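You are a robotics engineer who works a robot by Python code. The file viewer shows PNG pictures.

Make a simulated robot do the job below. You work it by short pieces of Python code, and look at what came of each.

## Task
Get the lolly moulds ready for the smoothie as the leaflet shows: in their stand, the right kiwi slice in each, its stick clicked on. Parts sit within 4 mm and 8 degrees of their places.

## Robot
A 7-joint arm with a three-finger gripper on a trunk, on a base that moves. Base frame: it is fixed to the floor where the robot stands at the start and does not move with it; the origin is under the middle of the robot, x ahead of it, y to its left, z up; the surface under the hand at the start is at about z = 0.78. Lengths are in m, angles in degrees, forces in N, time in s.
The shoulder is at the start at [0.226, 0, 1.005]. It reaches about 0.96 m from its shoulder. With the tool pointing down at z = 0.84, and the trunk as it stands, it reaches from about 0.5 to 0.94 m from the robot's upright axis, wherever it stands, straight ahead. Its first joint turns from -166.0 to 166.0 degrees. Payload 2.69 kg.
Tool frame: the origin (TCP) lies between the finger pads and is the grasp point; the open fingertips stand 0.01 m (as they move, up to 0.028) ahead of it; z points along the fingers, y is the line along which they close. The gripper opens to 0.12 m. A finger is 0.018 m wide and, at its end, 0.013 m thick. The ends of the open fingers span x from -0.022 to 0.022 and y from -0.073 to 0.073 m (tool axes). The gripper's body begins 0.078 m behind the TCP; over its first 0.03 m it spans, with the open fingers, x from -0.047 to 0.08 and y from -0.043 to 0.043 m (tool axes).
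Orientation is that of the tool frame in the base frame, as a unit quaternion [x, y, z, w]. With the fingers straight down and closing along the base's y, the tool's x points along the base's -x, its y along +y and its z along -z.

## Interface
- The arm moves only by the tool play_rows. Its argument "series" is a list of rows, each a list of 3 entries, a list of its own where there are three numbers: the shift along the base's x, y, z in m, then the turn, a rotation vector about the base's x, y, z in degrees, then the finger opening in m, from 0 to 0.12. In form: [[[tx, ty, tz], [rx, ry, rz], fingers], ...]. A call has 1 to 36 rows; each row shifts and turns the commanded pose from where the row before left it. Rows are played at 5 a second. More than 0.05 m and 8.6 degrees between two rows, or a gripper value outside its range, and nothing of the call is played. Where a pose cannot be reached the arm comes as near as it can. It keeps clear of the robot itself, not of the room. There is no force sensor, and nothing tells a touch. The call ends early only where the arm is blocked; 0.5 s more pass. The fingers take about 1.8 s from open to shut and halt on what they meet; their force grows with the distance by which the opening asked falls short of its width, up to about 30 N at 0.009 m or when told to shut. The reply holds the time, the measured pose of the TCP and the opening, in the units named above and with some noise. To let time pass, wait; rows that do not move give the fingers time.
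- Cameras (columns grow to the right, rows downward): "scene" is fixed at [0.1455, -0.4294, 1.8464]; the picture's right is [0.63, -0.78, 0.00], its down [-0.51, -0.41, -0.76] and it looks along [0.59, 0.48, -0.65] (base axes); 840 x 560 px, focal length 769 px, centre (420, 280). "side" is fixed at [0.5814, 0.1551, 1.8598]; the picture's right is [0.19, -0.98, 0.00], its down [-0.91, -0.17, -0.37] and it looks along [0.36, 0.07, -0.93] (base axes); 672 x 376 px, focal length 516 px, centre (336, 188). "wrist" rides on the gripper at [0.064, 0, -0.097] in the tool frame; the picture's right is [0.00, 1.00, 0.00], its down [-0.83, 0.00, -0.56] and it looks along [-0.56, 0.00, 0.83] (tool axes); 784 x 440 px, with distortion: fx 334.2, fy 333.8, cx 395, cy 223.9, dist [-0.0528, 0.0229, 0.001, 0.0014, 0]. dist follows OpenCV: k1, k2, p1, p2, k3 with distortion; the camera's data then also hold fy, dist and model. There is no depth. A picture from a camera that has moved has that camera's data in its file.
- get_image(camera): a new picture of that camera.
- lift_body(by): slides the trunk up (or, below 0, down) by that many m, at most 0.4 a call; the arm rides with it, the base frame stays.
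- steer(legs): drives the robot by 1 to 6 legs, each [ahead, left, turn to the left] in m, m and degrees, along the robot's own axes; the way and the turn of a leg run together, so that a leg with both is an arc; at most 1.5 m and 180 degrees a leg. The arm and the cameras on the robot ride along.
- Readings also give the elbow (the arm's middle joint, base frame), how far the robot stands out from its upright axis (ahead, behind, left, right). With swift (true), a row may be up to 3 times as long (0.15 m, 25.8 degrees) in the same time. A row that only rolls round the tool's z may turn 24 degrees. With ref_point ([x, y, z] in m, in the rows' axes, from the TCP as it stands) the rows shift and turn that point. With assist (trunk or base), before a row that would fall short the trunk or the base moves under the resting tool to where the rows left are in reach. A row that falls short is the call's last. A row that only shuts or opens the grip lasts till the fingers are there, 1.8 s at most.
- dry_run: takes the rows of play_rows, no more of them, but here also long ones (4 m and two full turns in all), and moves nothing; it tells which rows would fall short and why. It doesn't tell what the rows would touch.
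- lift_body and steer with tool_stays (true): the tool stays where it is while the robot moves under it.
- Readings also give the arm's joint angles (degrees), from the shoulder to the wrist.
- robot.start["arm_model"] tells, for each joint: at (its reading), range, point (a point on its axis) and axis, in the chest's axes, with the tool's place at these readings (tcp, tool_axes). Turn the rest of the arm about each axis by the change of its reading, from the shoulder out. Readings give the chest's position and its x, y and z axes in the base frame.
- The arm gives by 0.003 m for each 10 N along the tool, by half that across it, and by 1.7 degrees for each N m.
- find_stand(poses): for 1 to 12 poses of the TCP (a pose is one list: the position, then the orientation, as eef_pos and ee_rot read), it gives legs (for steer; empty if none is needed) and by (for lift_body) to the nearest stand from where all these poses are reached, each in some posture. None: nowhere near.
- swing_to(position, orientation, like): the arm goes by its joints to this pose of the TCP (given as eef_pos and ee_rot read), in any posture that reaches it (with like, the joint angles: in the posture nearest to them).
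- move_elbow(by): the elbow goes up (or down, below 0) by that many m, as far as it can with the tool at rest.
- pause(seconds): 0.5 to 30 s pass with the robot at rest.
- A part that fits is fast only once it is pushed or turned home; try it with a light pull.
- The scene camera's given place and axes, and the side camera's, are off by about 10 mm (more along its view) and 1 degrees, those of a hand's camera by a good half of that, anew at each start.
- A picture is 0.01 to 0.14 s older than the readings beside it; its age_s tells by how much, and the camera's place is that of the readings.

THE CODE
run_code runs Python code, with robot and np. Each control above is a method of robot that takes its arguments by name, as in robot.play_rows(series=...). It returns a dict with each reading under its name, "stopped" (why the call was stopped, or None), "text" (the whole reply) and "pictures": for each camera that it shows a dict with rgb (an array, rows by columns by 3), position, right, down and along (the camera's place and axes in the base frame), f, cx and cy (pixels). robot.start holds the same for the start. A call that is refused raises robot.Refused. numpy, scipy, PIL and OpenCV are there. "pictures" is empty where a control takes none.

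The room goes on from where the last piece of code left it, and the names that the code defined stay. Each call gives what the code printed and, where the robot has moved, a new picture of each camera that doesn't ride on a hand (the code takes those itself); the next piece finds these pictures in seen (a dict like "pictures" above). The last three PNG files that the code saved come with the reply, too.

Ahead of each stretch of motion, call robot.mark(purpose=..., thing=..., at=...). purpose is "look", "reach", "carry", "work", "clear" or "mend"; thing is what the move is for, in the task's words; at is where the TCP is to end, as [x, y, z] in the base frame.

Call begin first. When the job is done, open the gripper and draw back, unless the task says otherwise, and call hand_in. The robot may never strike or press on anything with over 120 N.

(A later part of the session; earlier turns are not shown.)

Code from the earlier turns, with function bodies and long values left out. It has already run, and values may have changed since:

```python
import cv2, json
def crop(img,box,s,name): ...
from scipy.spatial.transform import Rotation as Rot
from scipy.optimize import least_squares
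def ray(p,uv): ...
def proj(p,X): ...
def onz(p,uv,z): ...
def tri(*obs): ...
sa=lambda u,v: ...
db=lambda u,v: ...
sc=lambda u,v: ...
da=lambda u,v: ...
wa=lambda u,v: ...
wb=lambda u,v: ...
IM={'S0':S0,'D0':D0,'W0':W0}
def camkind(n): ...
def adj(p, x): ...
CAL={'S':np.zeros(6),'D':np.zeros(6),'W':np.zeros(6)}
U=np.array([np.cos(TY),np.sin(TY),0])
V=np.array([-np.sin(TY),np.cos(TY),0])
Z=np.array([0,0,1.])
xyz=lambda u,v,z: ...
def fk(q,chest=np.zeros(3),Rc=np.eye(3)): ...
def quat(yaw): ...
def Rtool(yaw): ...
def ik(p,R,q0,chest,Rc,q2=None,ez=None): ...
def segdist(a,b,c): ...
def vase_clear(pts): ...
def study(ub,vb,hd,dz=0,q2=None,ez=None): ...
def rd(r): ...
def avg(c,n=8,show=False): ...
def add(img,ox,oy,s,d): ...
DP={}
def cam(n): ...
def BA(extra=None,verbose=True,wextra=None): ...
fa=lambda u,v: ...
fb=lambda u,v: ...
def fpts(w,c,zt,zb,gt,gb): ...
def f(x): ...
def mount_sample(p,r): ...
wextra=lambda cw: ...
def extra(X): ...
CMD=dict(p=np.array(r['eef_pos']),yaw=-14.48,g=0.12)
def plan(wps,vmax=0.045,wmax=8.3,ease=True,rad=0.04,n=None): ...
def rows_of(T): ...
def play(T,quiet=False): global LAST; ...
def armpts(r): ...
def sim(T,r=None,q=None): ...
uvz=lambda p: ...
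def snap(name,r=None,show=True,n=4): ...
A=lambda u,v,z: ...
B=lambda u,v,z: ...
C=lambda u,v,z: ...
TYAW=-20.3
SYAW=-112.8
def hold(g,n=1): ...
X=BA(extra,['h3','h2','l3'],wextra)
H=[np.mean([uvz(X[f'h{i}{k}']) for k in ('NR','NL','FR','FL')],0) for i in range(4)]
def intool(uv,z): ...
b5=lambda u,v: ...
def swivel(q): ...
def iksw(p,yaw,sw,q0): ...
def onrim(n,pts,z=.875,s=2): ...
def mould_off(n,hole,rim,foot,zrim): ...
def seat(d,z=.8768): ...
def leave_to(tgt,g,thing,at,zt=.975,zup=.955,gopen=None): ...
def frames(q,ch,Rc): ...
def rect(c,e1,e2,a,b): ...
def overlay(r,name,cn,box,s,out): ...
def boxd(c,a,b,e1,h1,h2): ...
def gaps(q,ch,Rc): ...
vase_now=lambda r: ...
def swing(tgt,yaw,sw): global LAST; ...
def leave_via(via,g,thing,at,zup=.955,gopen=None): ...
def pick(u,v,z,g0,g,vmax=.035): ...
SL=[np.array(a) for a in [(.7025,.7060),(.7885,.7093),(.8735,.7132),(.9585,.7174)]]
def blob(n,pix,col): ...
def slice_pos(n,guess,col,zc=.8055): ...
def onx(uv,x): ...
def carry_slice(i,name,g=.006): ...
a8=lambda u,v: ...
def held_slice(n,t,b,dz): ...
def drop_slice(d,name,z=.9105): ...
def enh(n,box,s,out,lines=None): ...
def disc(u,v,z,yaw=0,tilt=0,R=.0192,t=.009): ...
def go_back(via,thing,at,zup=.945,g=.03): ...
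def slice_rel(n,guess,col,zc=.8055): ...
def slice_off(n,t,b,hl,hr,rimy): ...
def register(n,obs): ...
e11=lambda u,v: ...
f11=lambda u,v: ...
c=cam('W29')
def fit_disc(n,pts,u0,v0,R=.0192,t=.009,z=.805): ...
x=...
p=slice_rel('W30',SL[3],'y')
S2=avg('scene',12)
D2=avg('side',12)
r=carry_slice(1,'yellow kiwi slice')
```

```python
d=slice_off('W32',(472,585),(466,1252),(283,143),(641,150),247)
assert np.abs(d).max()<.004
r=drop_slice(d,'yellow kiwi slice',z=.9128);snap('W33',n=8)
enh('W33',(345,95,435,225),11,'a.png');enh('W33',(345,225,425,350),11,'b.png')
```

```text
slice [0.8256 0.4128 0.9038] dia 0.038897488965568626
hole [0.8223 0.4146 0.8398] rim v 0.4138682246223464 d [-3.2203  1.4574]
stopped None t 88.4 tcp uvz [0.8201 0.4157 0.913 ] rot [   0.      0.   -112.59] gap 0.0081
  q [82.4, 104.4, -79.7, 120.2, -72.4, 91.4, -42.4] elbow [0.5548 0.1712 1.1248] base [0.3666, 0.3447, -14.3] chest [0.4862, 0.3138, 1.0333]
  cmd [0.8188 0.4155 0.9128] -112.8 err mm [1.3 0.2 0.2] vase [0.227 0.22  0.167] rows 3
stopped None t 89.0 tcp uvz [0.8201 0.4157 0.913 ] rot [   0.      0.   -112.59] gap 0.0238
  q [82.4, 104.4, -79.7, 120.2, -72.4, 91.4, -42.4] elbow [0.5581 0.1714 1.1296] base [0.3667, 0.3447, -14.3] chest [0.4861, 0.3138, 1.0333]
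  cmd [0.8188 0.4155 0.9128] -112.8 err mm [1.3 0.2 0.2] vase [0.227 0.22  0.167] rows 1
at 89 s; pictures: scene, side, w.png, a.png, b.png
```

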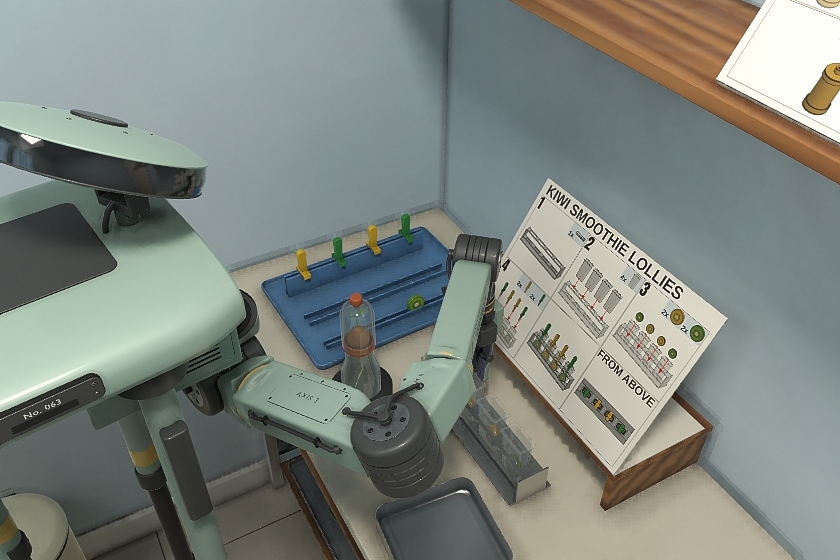

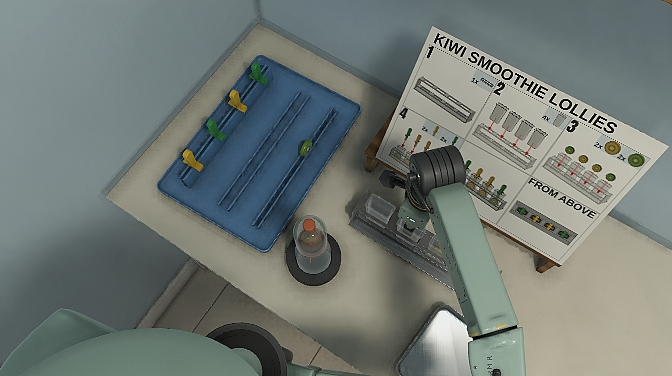

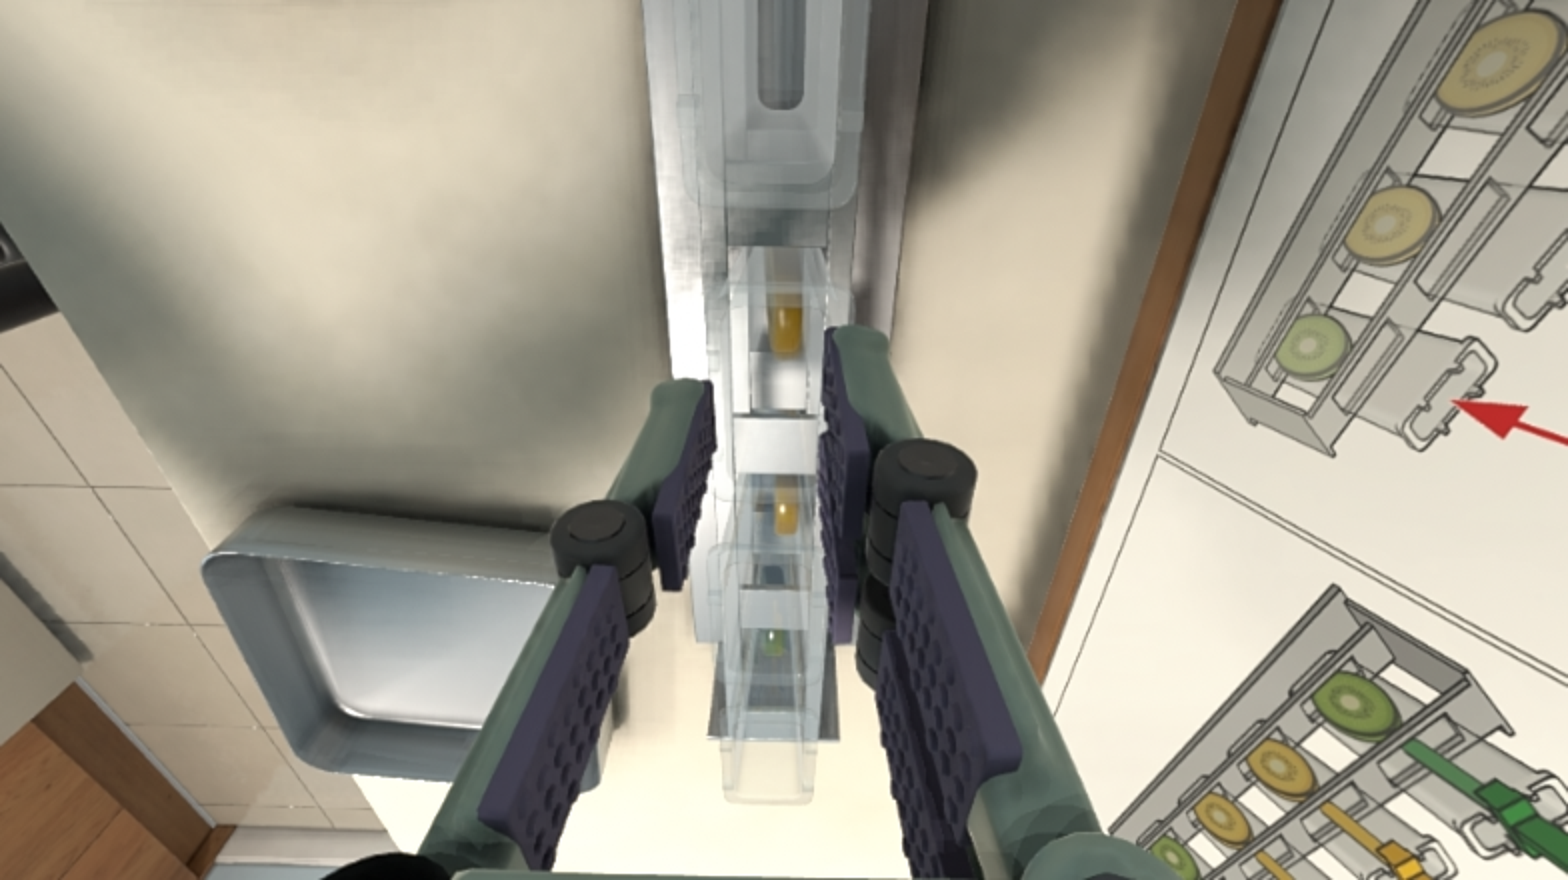

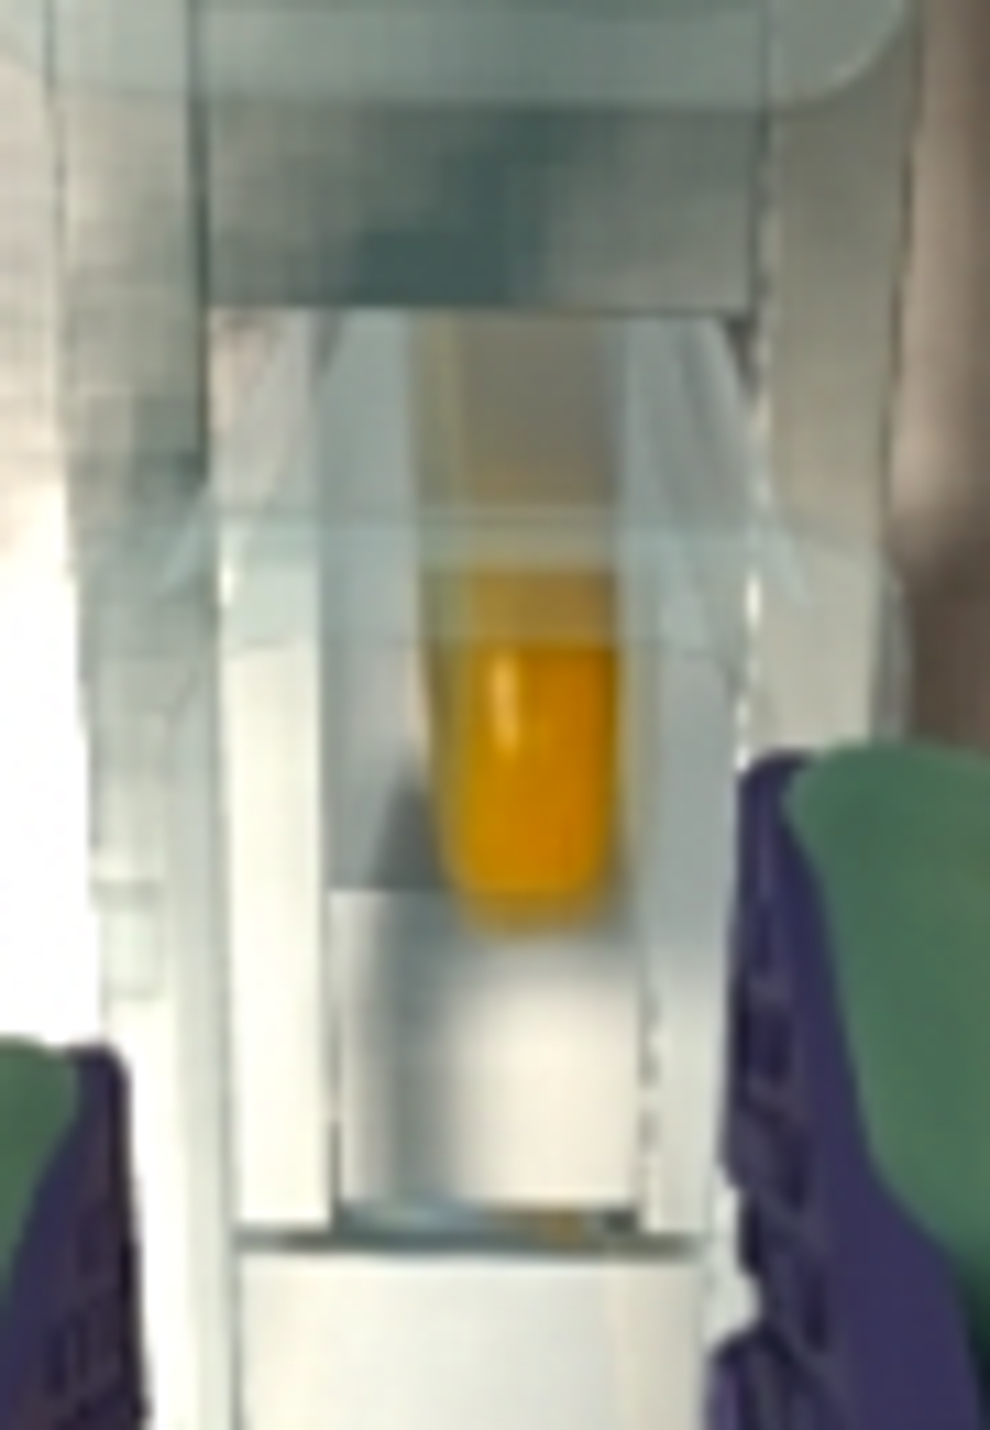

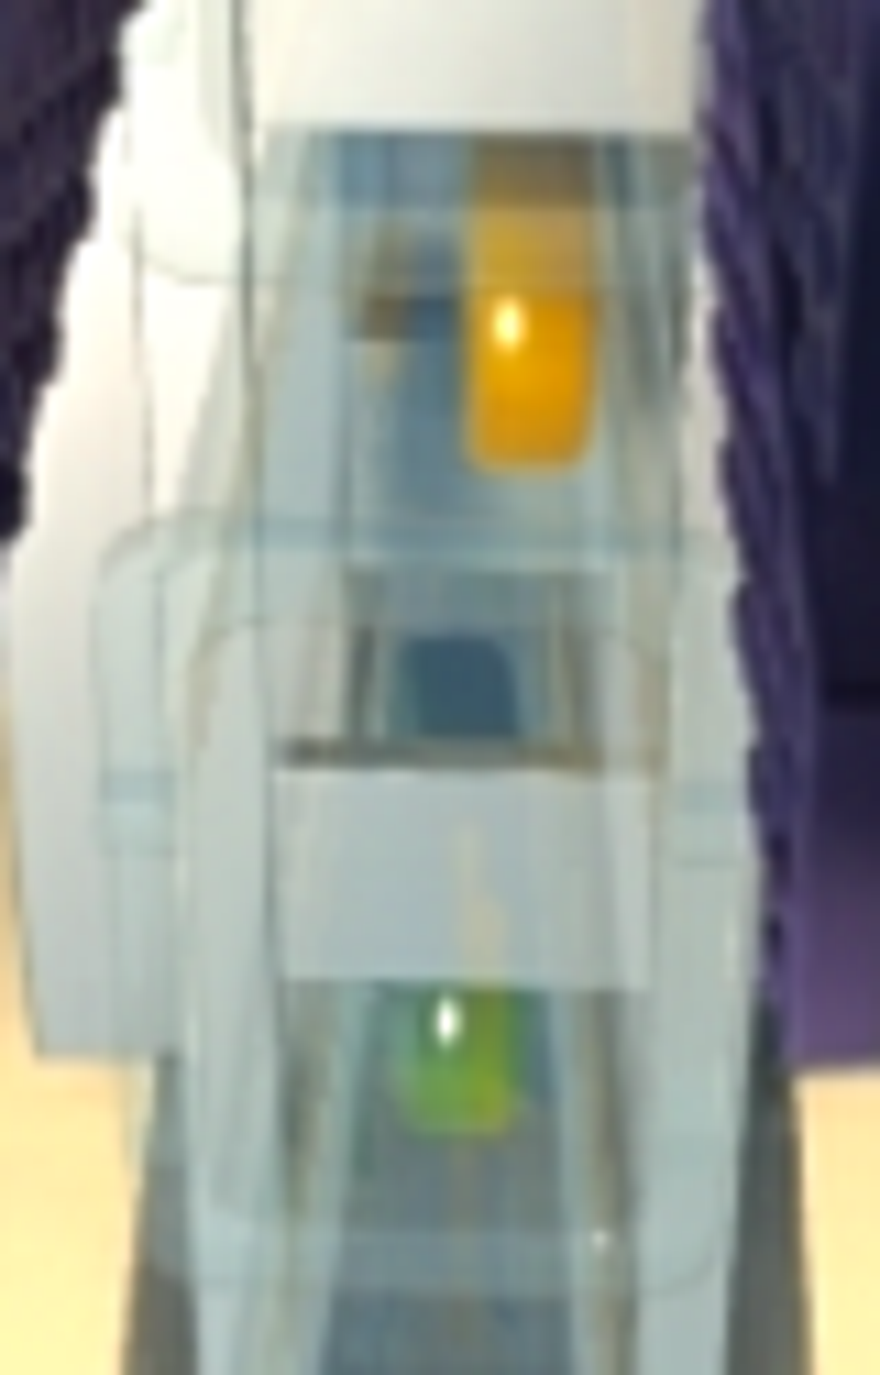

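```python
register('W33',dict(h1NL=e11(207,306),h1FL=e11(755,314),h1NR=e11(237,1255),h1FR=e11(705,1262),l1NR=e11(326,888),h2NL=f11(247,128),h2NR=f11(275,768),h3NL=f11(282,977)))
c=cam('W33')
print('m1 rim near',uvz(onz(c,e11(480,510),.874)),'far',uvz(onz(c,f11(430,282),.875)),'sides',uvz(onz(c,e11(78,680),.875)),uvz(onz(c,e11(912,680),.875)))
print('m2 rim near',uvz(onz(c,f11(430,517),.874)),'far',uvz(onz(c,f11(430,1288),.875)),'sides',uvz(onz(c,f11(97,650),.875)),uvz(onz(c,f11(752,1000),.875)))
def tangent_v(n,uv,z,R=.0193):
    o,d=ray(cam(n),uv);o=uvz(o);d=uvz(d);nn=np.array([d[2],-d[1]]);nn/=np.linalg.norm(nn)
    if nn[1]<0: nn=-nn
    v=o[1]+(-R-nn[1]*(z-o[2]))/nn[0]; s_=((v-o[1])*d[1]+(z-o[2])*d[2])/(d[1]**2+d[2]**2)
    return round(o[0]+s_*d[0],4),round(v,4)
register('W24b',dict(h3NL=(325+270/7,70+337/7),h3FL=(325+627/7,70+346/7),h3NR=(325+296/7,70+950/7),h3FR=(325+594/7,70+954/7),l3NR=(325+355/7,70+720/7),h2NR=(325+262/7,70+45/7)))
for z in (.803,.805,.807):
    print(z,'green',tangent_v('W24b',(365+360/16,105+1103/16),z),tangent_v('W29',f11(455,440),z),tangent_v('W33',f11(460,1137),z),'yellow',tangent_v('W29',e11(540,958),z),tangent_v('W33',f11(530,472),z))
for n,uv in (('W24b',(782/2,103/2)),('W29',(780/2,107/2)),('W33',(781/2,109/2))): print('floor far end',n,uvz(onz(cam(n),uv,.7855)))
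```

```text
reg [ 0.12 -0.07  0.69] [-0.25 -0.19  0.14] res 0.96
m1 rim near [0.8234 0.4435 0.874 ] far [0.8216 0.3841 0.875 ] sides [0.8073 0.4364 0.875 ] [0.8407 0.4372 0.875 ]
m2 rim near [0.8215 0.3681 0.874 ] far [0.8216 0.307  0.875 ] sides [0.8043 0.3592 0.875 ] [0.8396 0.3334 0.875 ]
reg [ 0.68  0.17 -0.68] [ 0.08 -0.12  0.05] res 0.94
0.803 green (np.float64(0.8213), np.float64(0.2659)) (np.float64(0.8221), np.float64(0.2641)) (np.float64(0.822), np.float64(0.2618)) yellow (np.float64(0.8272), np.float64(0.3359)) (np.float64(0.8265), np.float64(0.3343))
0.805 green (np.float64(0.8213), np.float64(0.2669)) (np.float64(0.8221), np.float64(0.2658)) (np.float64(0.822), np.float64(0.2643)) yellow (np.float64(0.8272), np.float64(0.3369)) (np.float64(0.8265), np.float64(0.3361))
0.807 green (np.float64(0.8214), np.float64(0.2678)) (np.float64(0.8222), np.float64(0.2675)) (np.float64(0.8221), np.float64(0.2668)) yellow (np.float64(0.8272), np.float64(0.3379)) (np.float64(0.8265), np.float64(0.3378))
floor far end W24b [0.8221 0.3195 0.7855]
floor far end W29 [0.8235 0.3937 0.7855]
floor far end W33 [0.8219 0.4675 0.7855]
at 89 s; pictures: none, as the robot has not moved
```

```python
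r=go_back([((.83,.64,.955),-50,.03),((SL[2][0],SL[2][1]-.002,.935),TYAW,.03),((SL[2][0],SL[2][1]-.002,.885),TYAW,.03)],'green kiwi slice',xyz(*SL[2],.839))
print(vase_now(r));snap('W34',show=False);p=slice_rel('W34',SL[2],'g')
assert np.abs(p-uvz(CMD['p'])[:2]).max()<.004
r=pick(*p,.8385,.026,.006,vmax=.03);snap('W35',show=False)
assert .0068<r['finger_gap']<.011
u,v,z=uvz(CMD['p']);hv=H[0][1];g=.006
robot.mark(purpose='carry',thing='green kiwi slice',at=[float(a) for a in xyz(.822,hv,.912)])
T=plan([((u,v,.895),TYAW,g),((.828,.635,.962),-62,g),((.821,hv+.025,.96),SYAW,g),((.821,hv,.94),SYAW,g)],rad=.04)
print(robot.dry_run(series=rows_of(T))['text'])
r=play(T);snap('W36');crop(IM['W36']['rgb'],(325,90,445,260),8,'a.png')
```

```text
stopped None t 92.8 tcp uvz [0.8745 0.7116 0.8843] rot [ -0.34  -0.06 -20.15] gap 0.0299
  q [34.6, 98.7, -84.5, 102.0, -80.5, 93.9, -106.0] elbow [0.7597 0.3717 1.0919] base [0.3666, 0.3447, -14.3] chest [0.4862, 0.3138, 1.0333]
  cmd [0.8735 0.7112 0.885 ] -20.3 err mm [ 1.   0.4 -0.7] vase [0.129 0.142 0.217] rows 15
[0.081 0.117 0.118]
rel [-1.7717  2.1982]
stopped None t 94.9 tcp uvz [0.8734 0.7126 0.8373] rot [  0.     0.   -20.17] gap 0.0081
  q [34.7, 95.3, -88.5, 103.5, -84.5, 90.2, -105.2] elbow [0.7601 0.3692 1.0666] base [0.3667, 0.3447, -14.3] chest [0.4862, 0.3138, 1.0333]
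  cmd [0.8717 0.7134 0.8385] -20.3 err mm [ 1.7 -0.8 -1.2] vase [0.124 0.125 0.217] rows 4
swivel 86.7636911446151 [0.076 0.102 0.113]
every row is in reach
stopped None t 98.5 tcp uvz [0.822  0.4886 0.9388] rot [   0.19   -0.13 -112.68] gap 0.0081
  q [73.1, 107.8, -77.3, 120.1, -68.5, 91.7, -32.4] elbow [0.6014 0.2026 1.1522] base [0.3667, 0.3447, -14.3] chest [0.4862, 0.3138, 1.0333]
  cmd [0.821  0.4885 0.94  ] -112.8 err mm [ 1.   0.1 -1.2] vase [0.221 0.202 0.125] rows 15
at 99 s; pictures: scene, side, w.png, a.png
```

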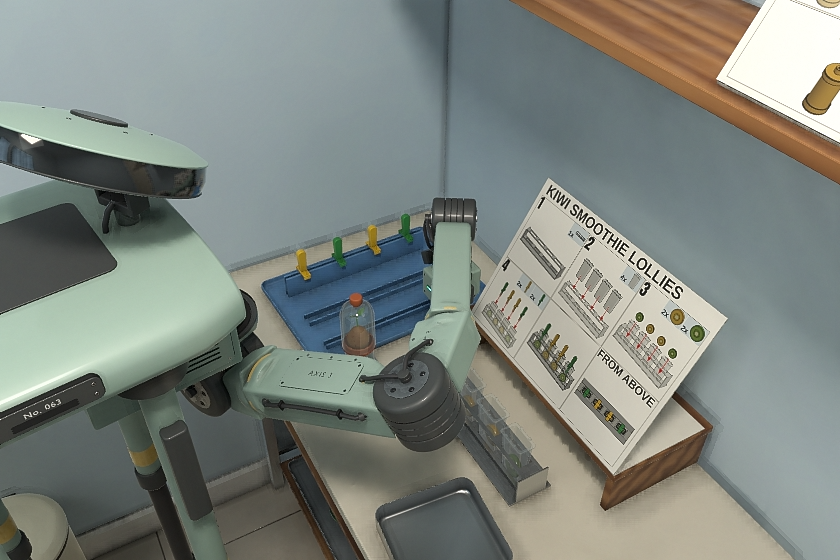

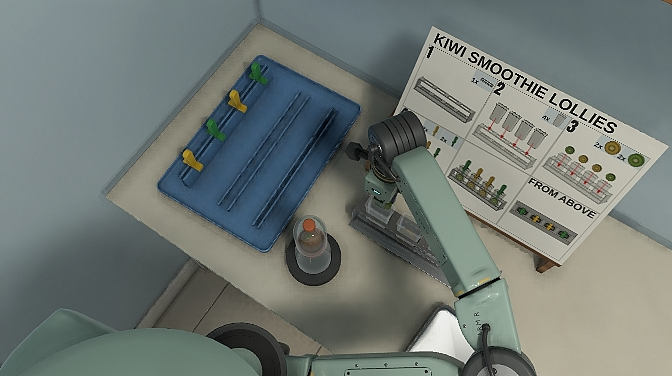

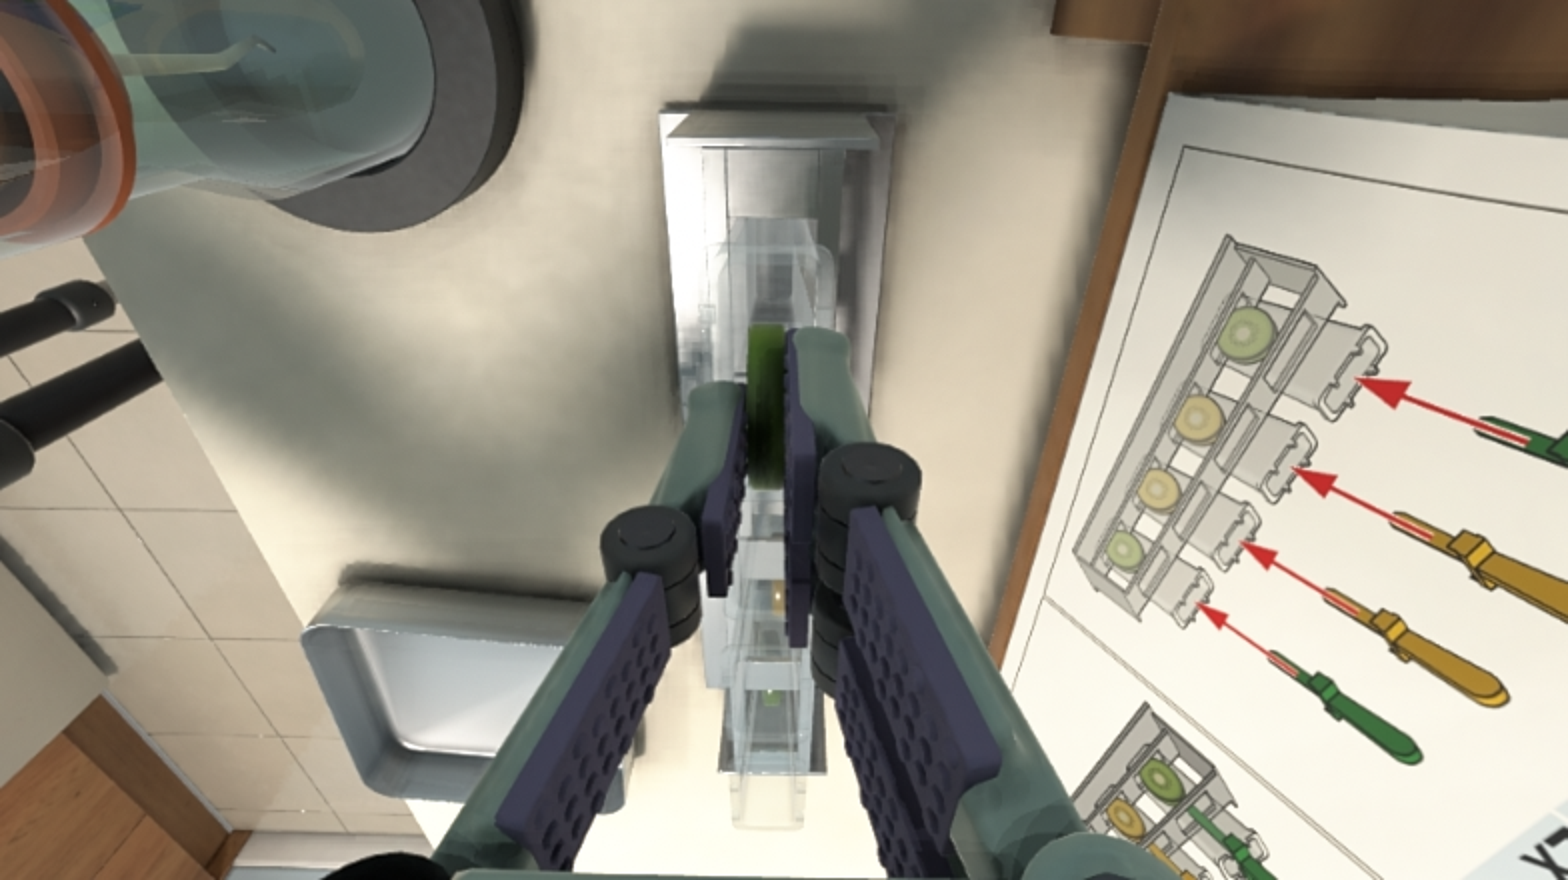

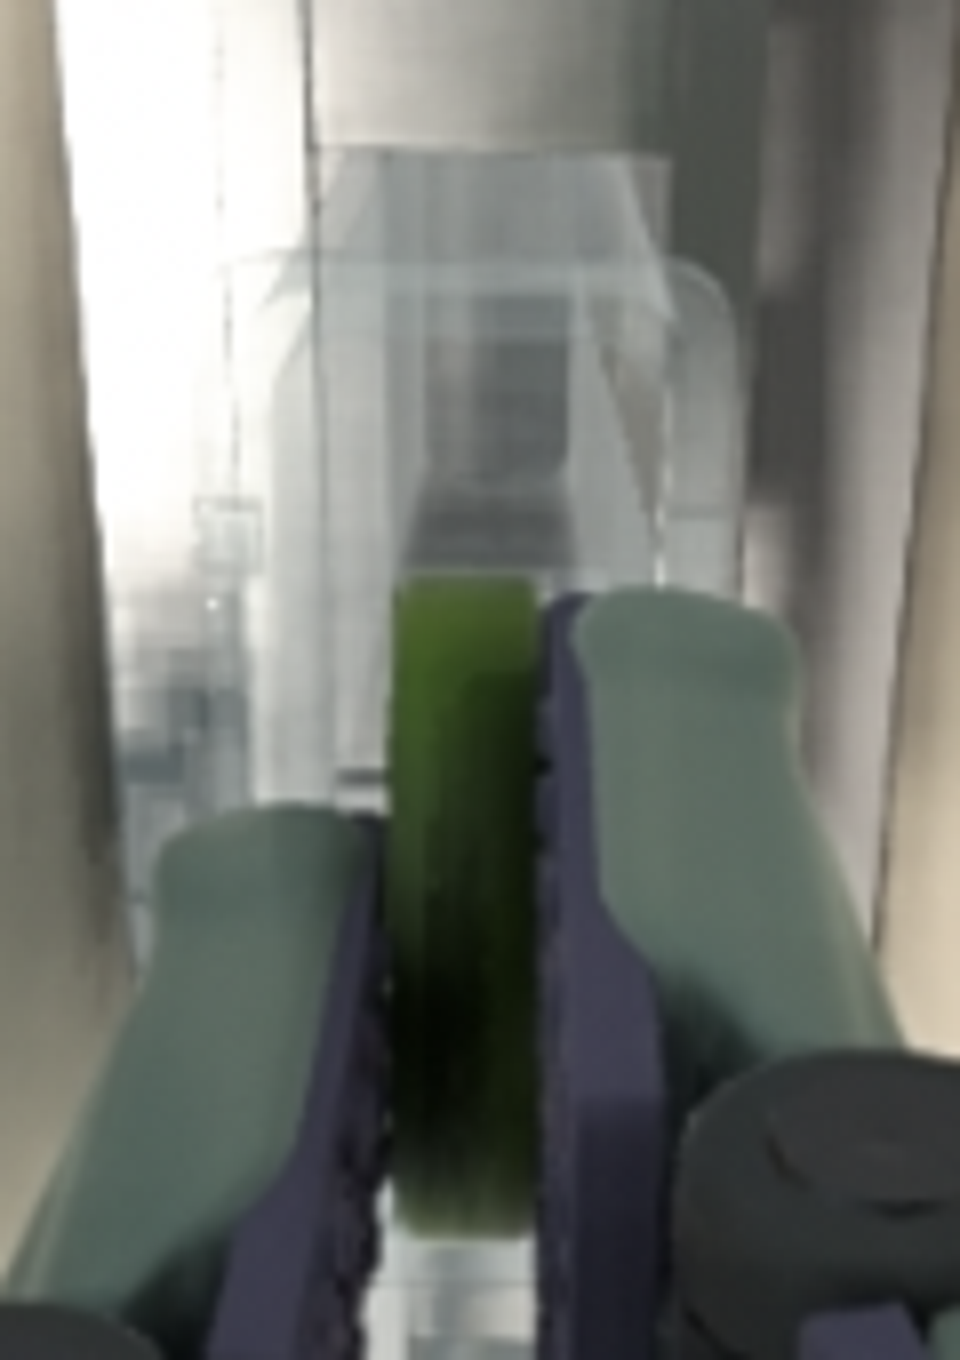

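```python
d=slice_off('W36',(468,573),(466,1238),(312,145),(671,155),254)
assert np.abs(d).max()<.004
r=drop_slice(d+[-.0004,0],'green kiwi slice',z=.9128)
r=robot.pause(seconds=0.5);LAST=r;snap('W37',n=8)
enh('W37',(345,95,435,225),11,'a.png');enh('W37',(345,225,425,350),11,'b.png')
```

```text
slice [0.8214 0.489  0.9043] dia 0.03885089802309957
hole [0.8208 0.4897 0.8398] rim v 0.4888075128237486 d [-0.5516  0.2255]
stopped None t 99.5 tcp uvz [0.8216 0.4884 0.9115] rot [   0.13   -0.22 -112.68] gap 0.0081
  q [73.0, 106.1, -80.5, 121.7, -71.6, 89.5, -31.7] elbow [0.6046 0.1991 1.1392] base [0.3667, 0.3447, -14.3] chest [0.4862, 0.3138, 1.0333]
  cmd [0.82   0.4887 0.9128] -112.8 err mm [ 1.5 -0.3 -1.3] vase [0.22  0.184 0.125] rows 3
stopped None t 100.3 tcp uvz [0.8215 0.4885 0.9118] rot [   0.19   -0.13 -112.68] gap 0.0244
  q [73.0, 106.1, -80.4, 121.7, -71.6, 89.5, -31.7] elbow [0.6046 0.1991 1.1392] base [0.3667, 0.3447, -14.3] chest [0.4861, 0.3139, 1.0333]
  cmd [0.82   0.4887 0.9128] -112.8 err mm [ 1.5 -0.2 -1. ] vase [0.22  0.184 0.125] rows 1
at 101 s; pictures: scene, side, w.png, a.png, b.png
```

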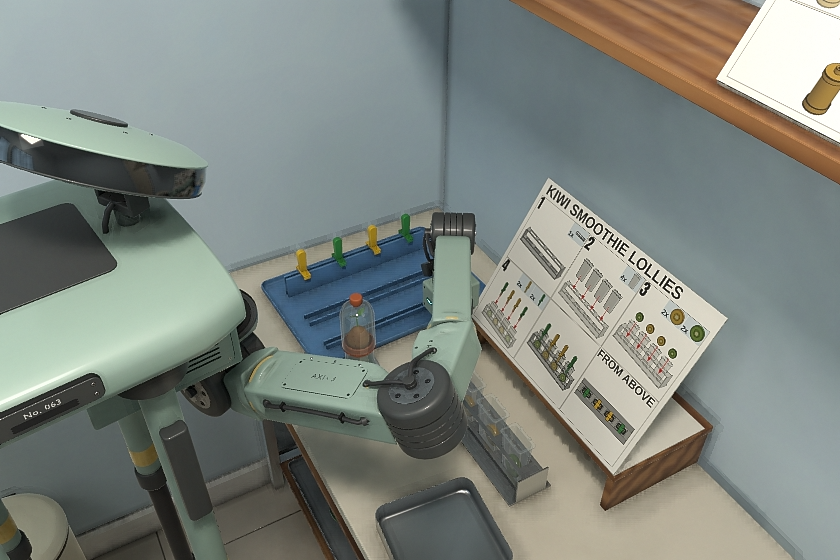

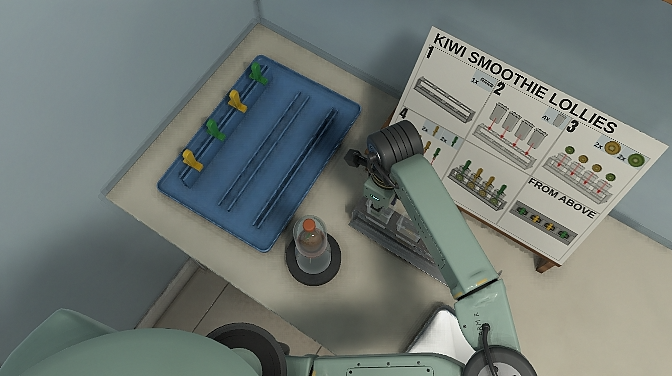

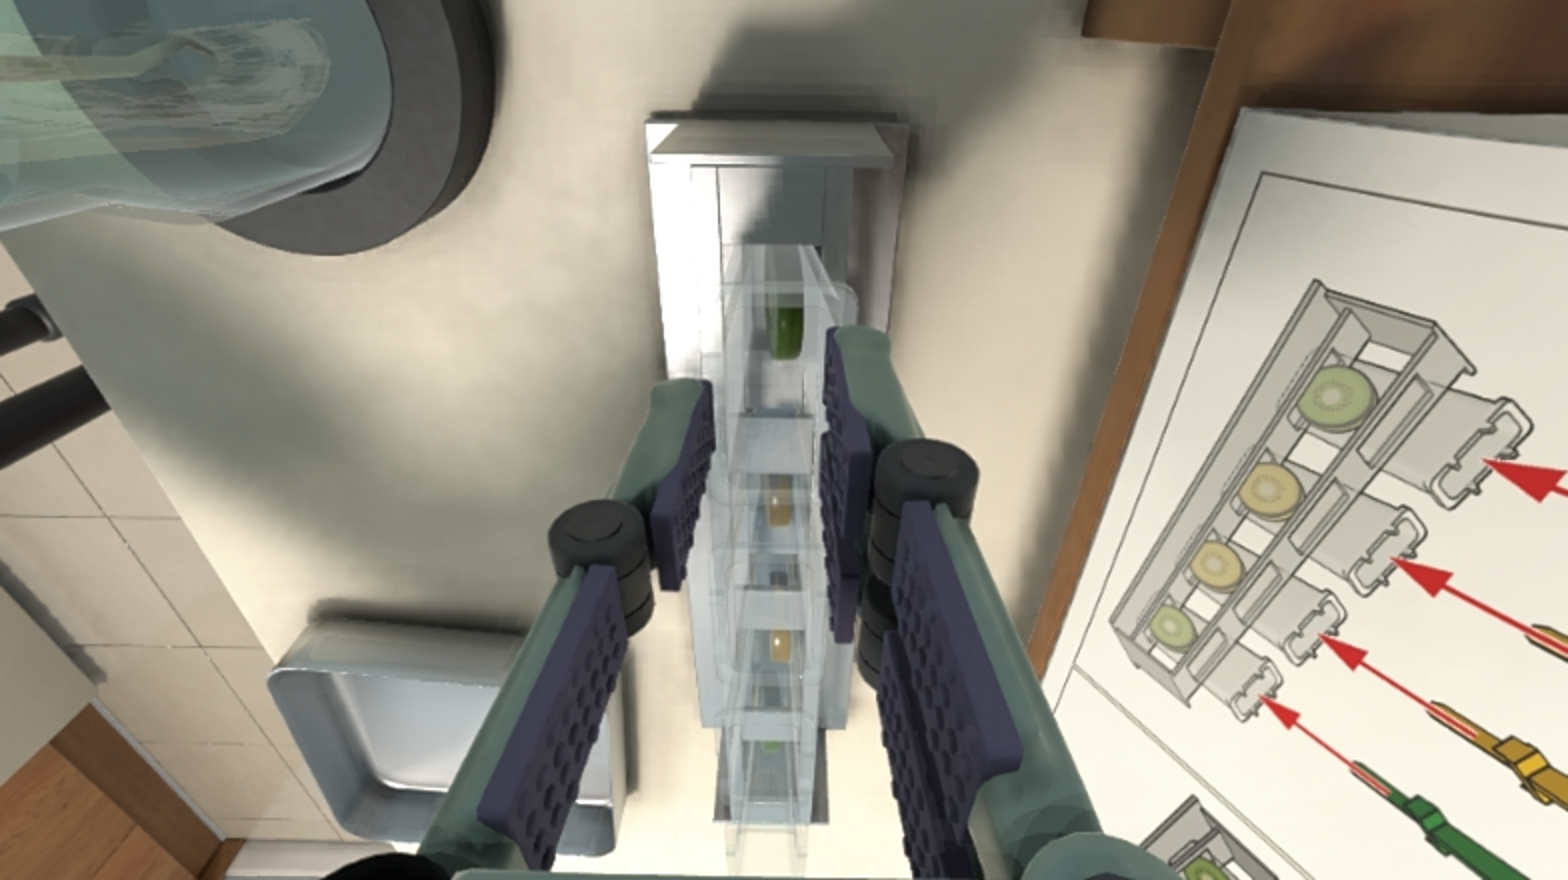

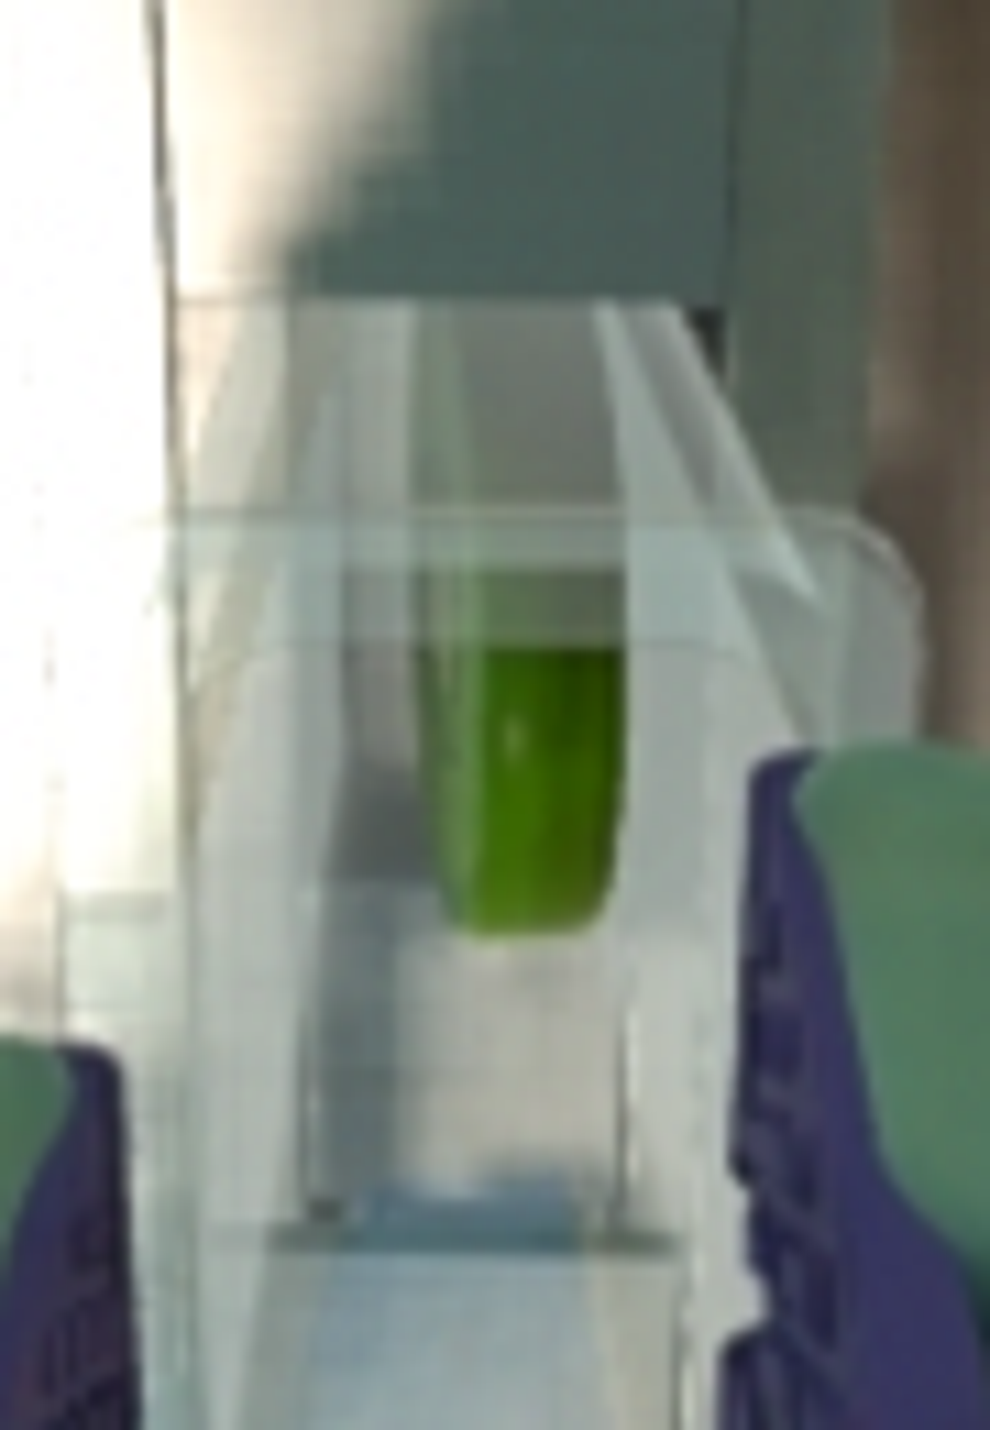

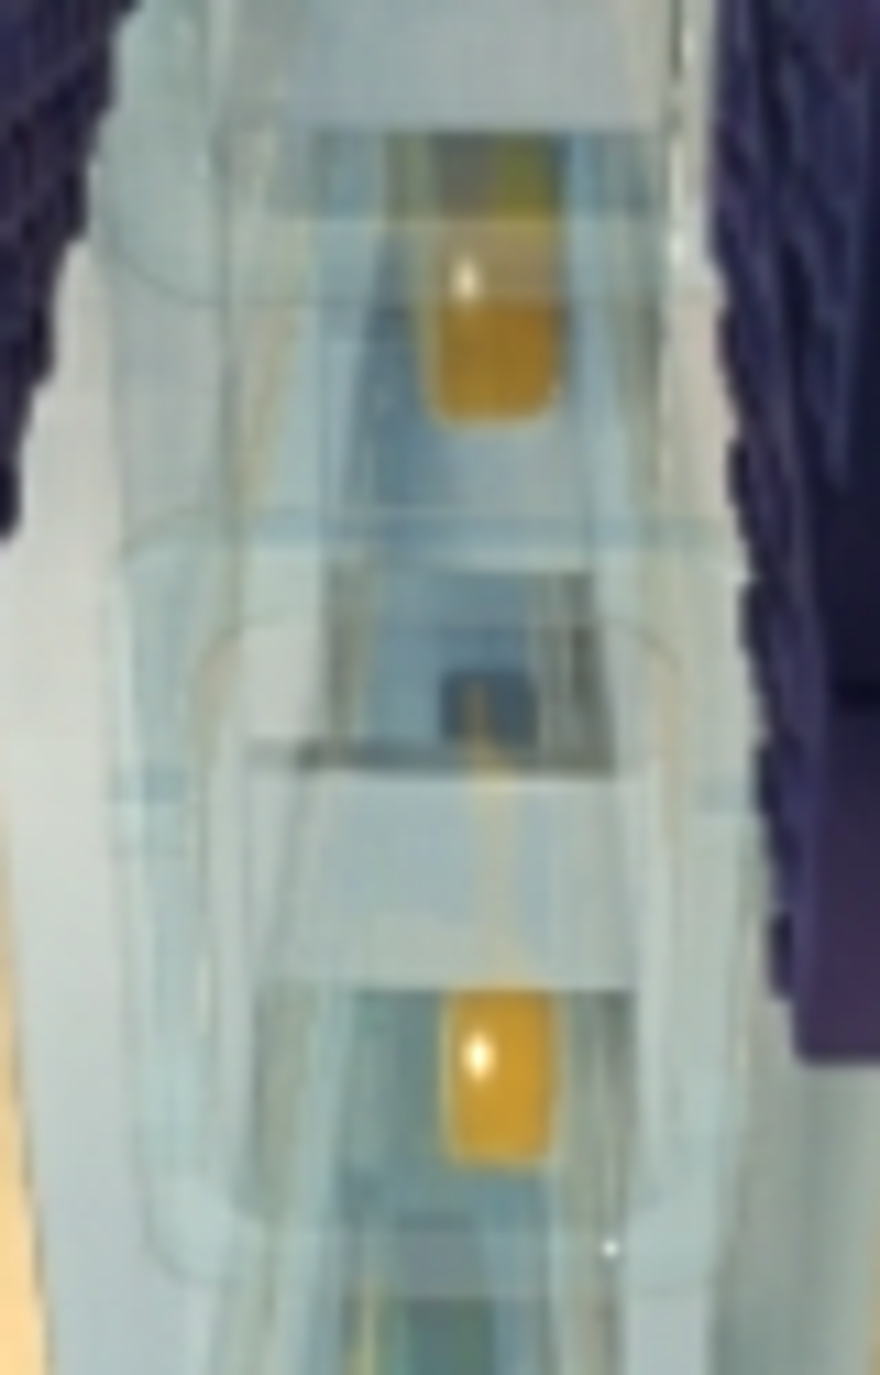

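```python
register('W37',dict(h0NL=e11(174,296),h0FL=e11(722,305),h0NR=e11(207,1250),h0FR=e11(682,1255),l0NR=e11(300,882),h1NL=f11(220,127),h1FL=f11(670,133),h1NR=f11(245,772),h2NL=f11(255,983),h2FL=f11(638,990)))
c=cam('W37')
print('m0 rim near',uvz(onz(c,e11(480,510),.874)),'far',uvz(onz(c,f11(430,303),.875)),'sides',uvz(onz(c,e11(56,950),.878)),uvz(onz(c,e11(922,680),.875)))
print('m1 rim near',uvz(onz(c,f11(430,513),.874)),'far',uvz(onz(c,f11(430,1290),.875)),'sides',uvz(onz(c,f11(140,1100),.875)),uvz(onz(c,f11(750,1100),.875)))
x=fit_disc('W37',[e11(*a) for a in [(412,340),(408,480),(412,660),(425,800),(440,890),(490,939),(560,936),(615,860),(627,740),(630,600),(622,450),(600,330)]],.825,.487,z=.8075,R=.0193)
for z in (.805,.8075):
    print(z,'s0',tangent_v('W37',e11(525,938),z),'s1',tangent_v('W37',f11(490,422),z),'s2',tangent_v('W37',f11(500,1165),z))
print('inner floor edges m0',uvz(onz(c,e11(342,700),.787)))
enh('W37',(365,105,415,190),12,'a.png',disc(x[0],x[1],.8075,x[2],x[3]))
```

```text
reg [-0.97 -0.57  0.63] [-0.09  0.15 -0.18] res 1.01
m0 rim near [0.824  0.5169 0.874 ] far [0.8225 0.4566 0.875 ] sides [0.8071 0.4993 0.878 ] [0.8417 0.5107 0.875 ]
m1 rim near [0.8225 0.4422 0.874 ] far [0.8229 0.3812 0.875 ] sides [0.8063 0.3979 0.875 ] [0.841  0.3991 0.875 ]
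disc [0.8248 0.4868 0.8948 6.9105] res [-0.01 -0.03 -0.15  0.09  0.34 -0.05 -0.06  0.4   0.11 -0.19 -0.27  0.18]
0.805 s0 (np.float64(0.8261), np.float64(0.4856)) s1 (np.float64(0.8252), np.float64(0.4145)) s2 (np.float64(0.8271), np.float64(0.3353))
0.8075 s0 (np.float64(0.8261), np.float64(0.4868)) s1 (np.float64(0.8252), np.float64(0.4167)) s2 (np.float64(0.8271), np.float64(0.3385))
inner floor edges m0 [0.8138 0.4721 0.787 ]
at 101 s; pictures: a.png
```

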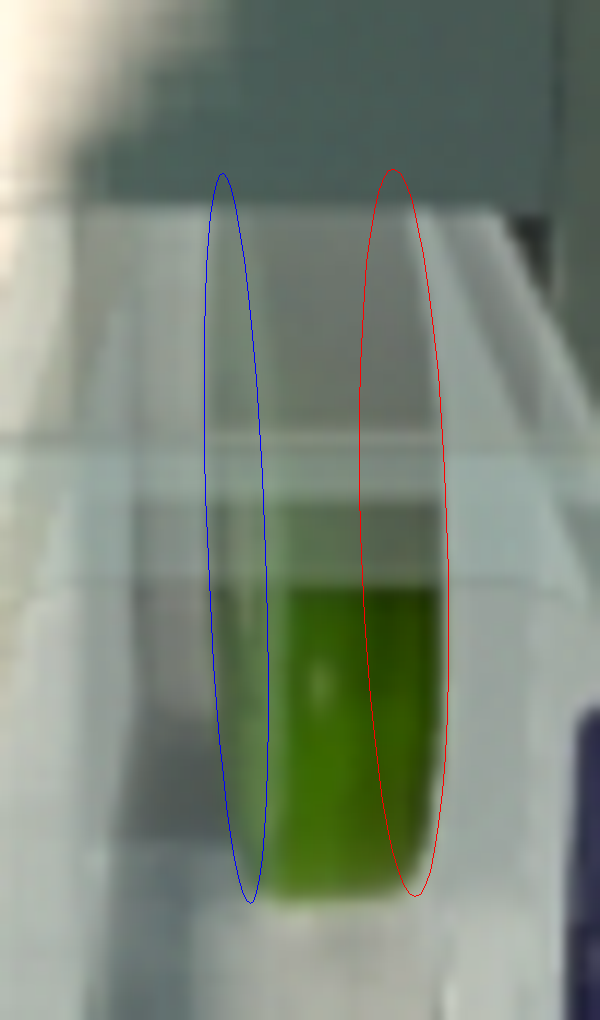

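```python
crop(IM['W5']['rgb'],(520,160,690,290),8,'a.png')
crop(IM['W25']['rgb'],(600,270,760,400),8,'b.png')
crop(IM['W9']['rgb'],(500,130,610,220),11,'c.png')
```

```text
at 101 s; pictures: a.png, b.png, c.png
```

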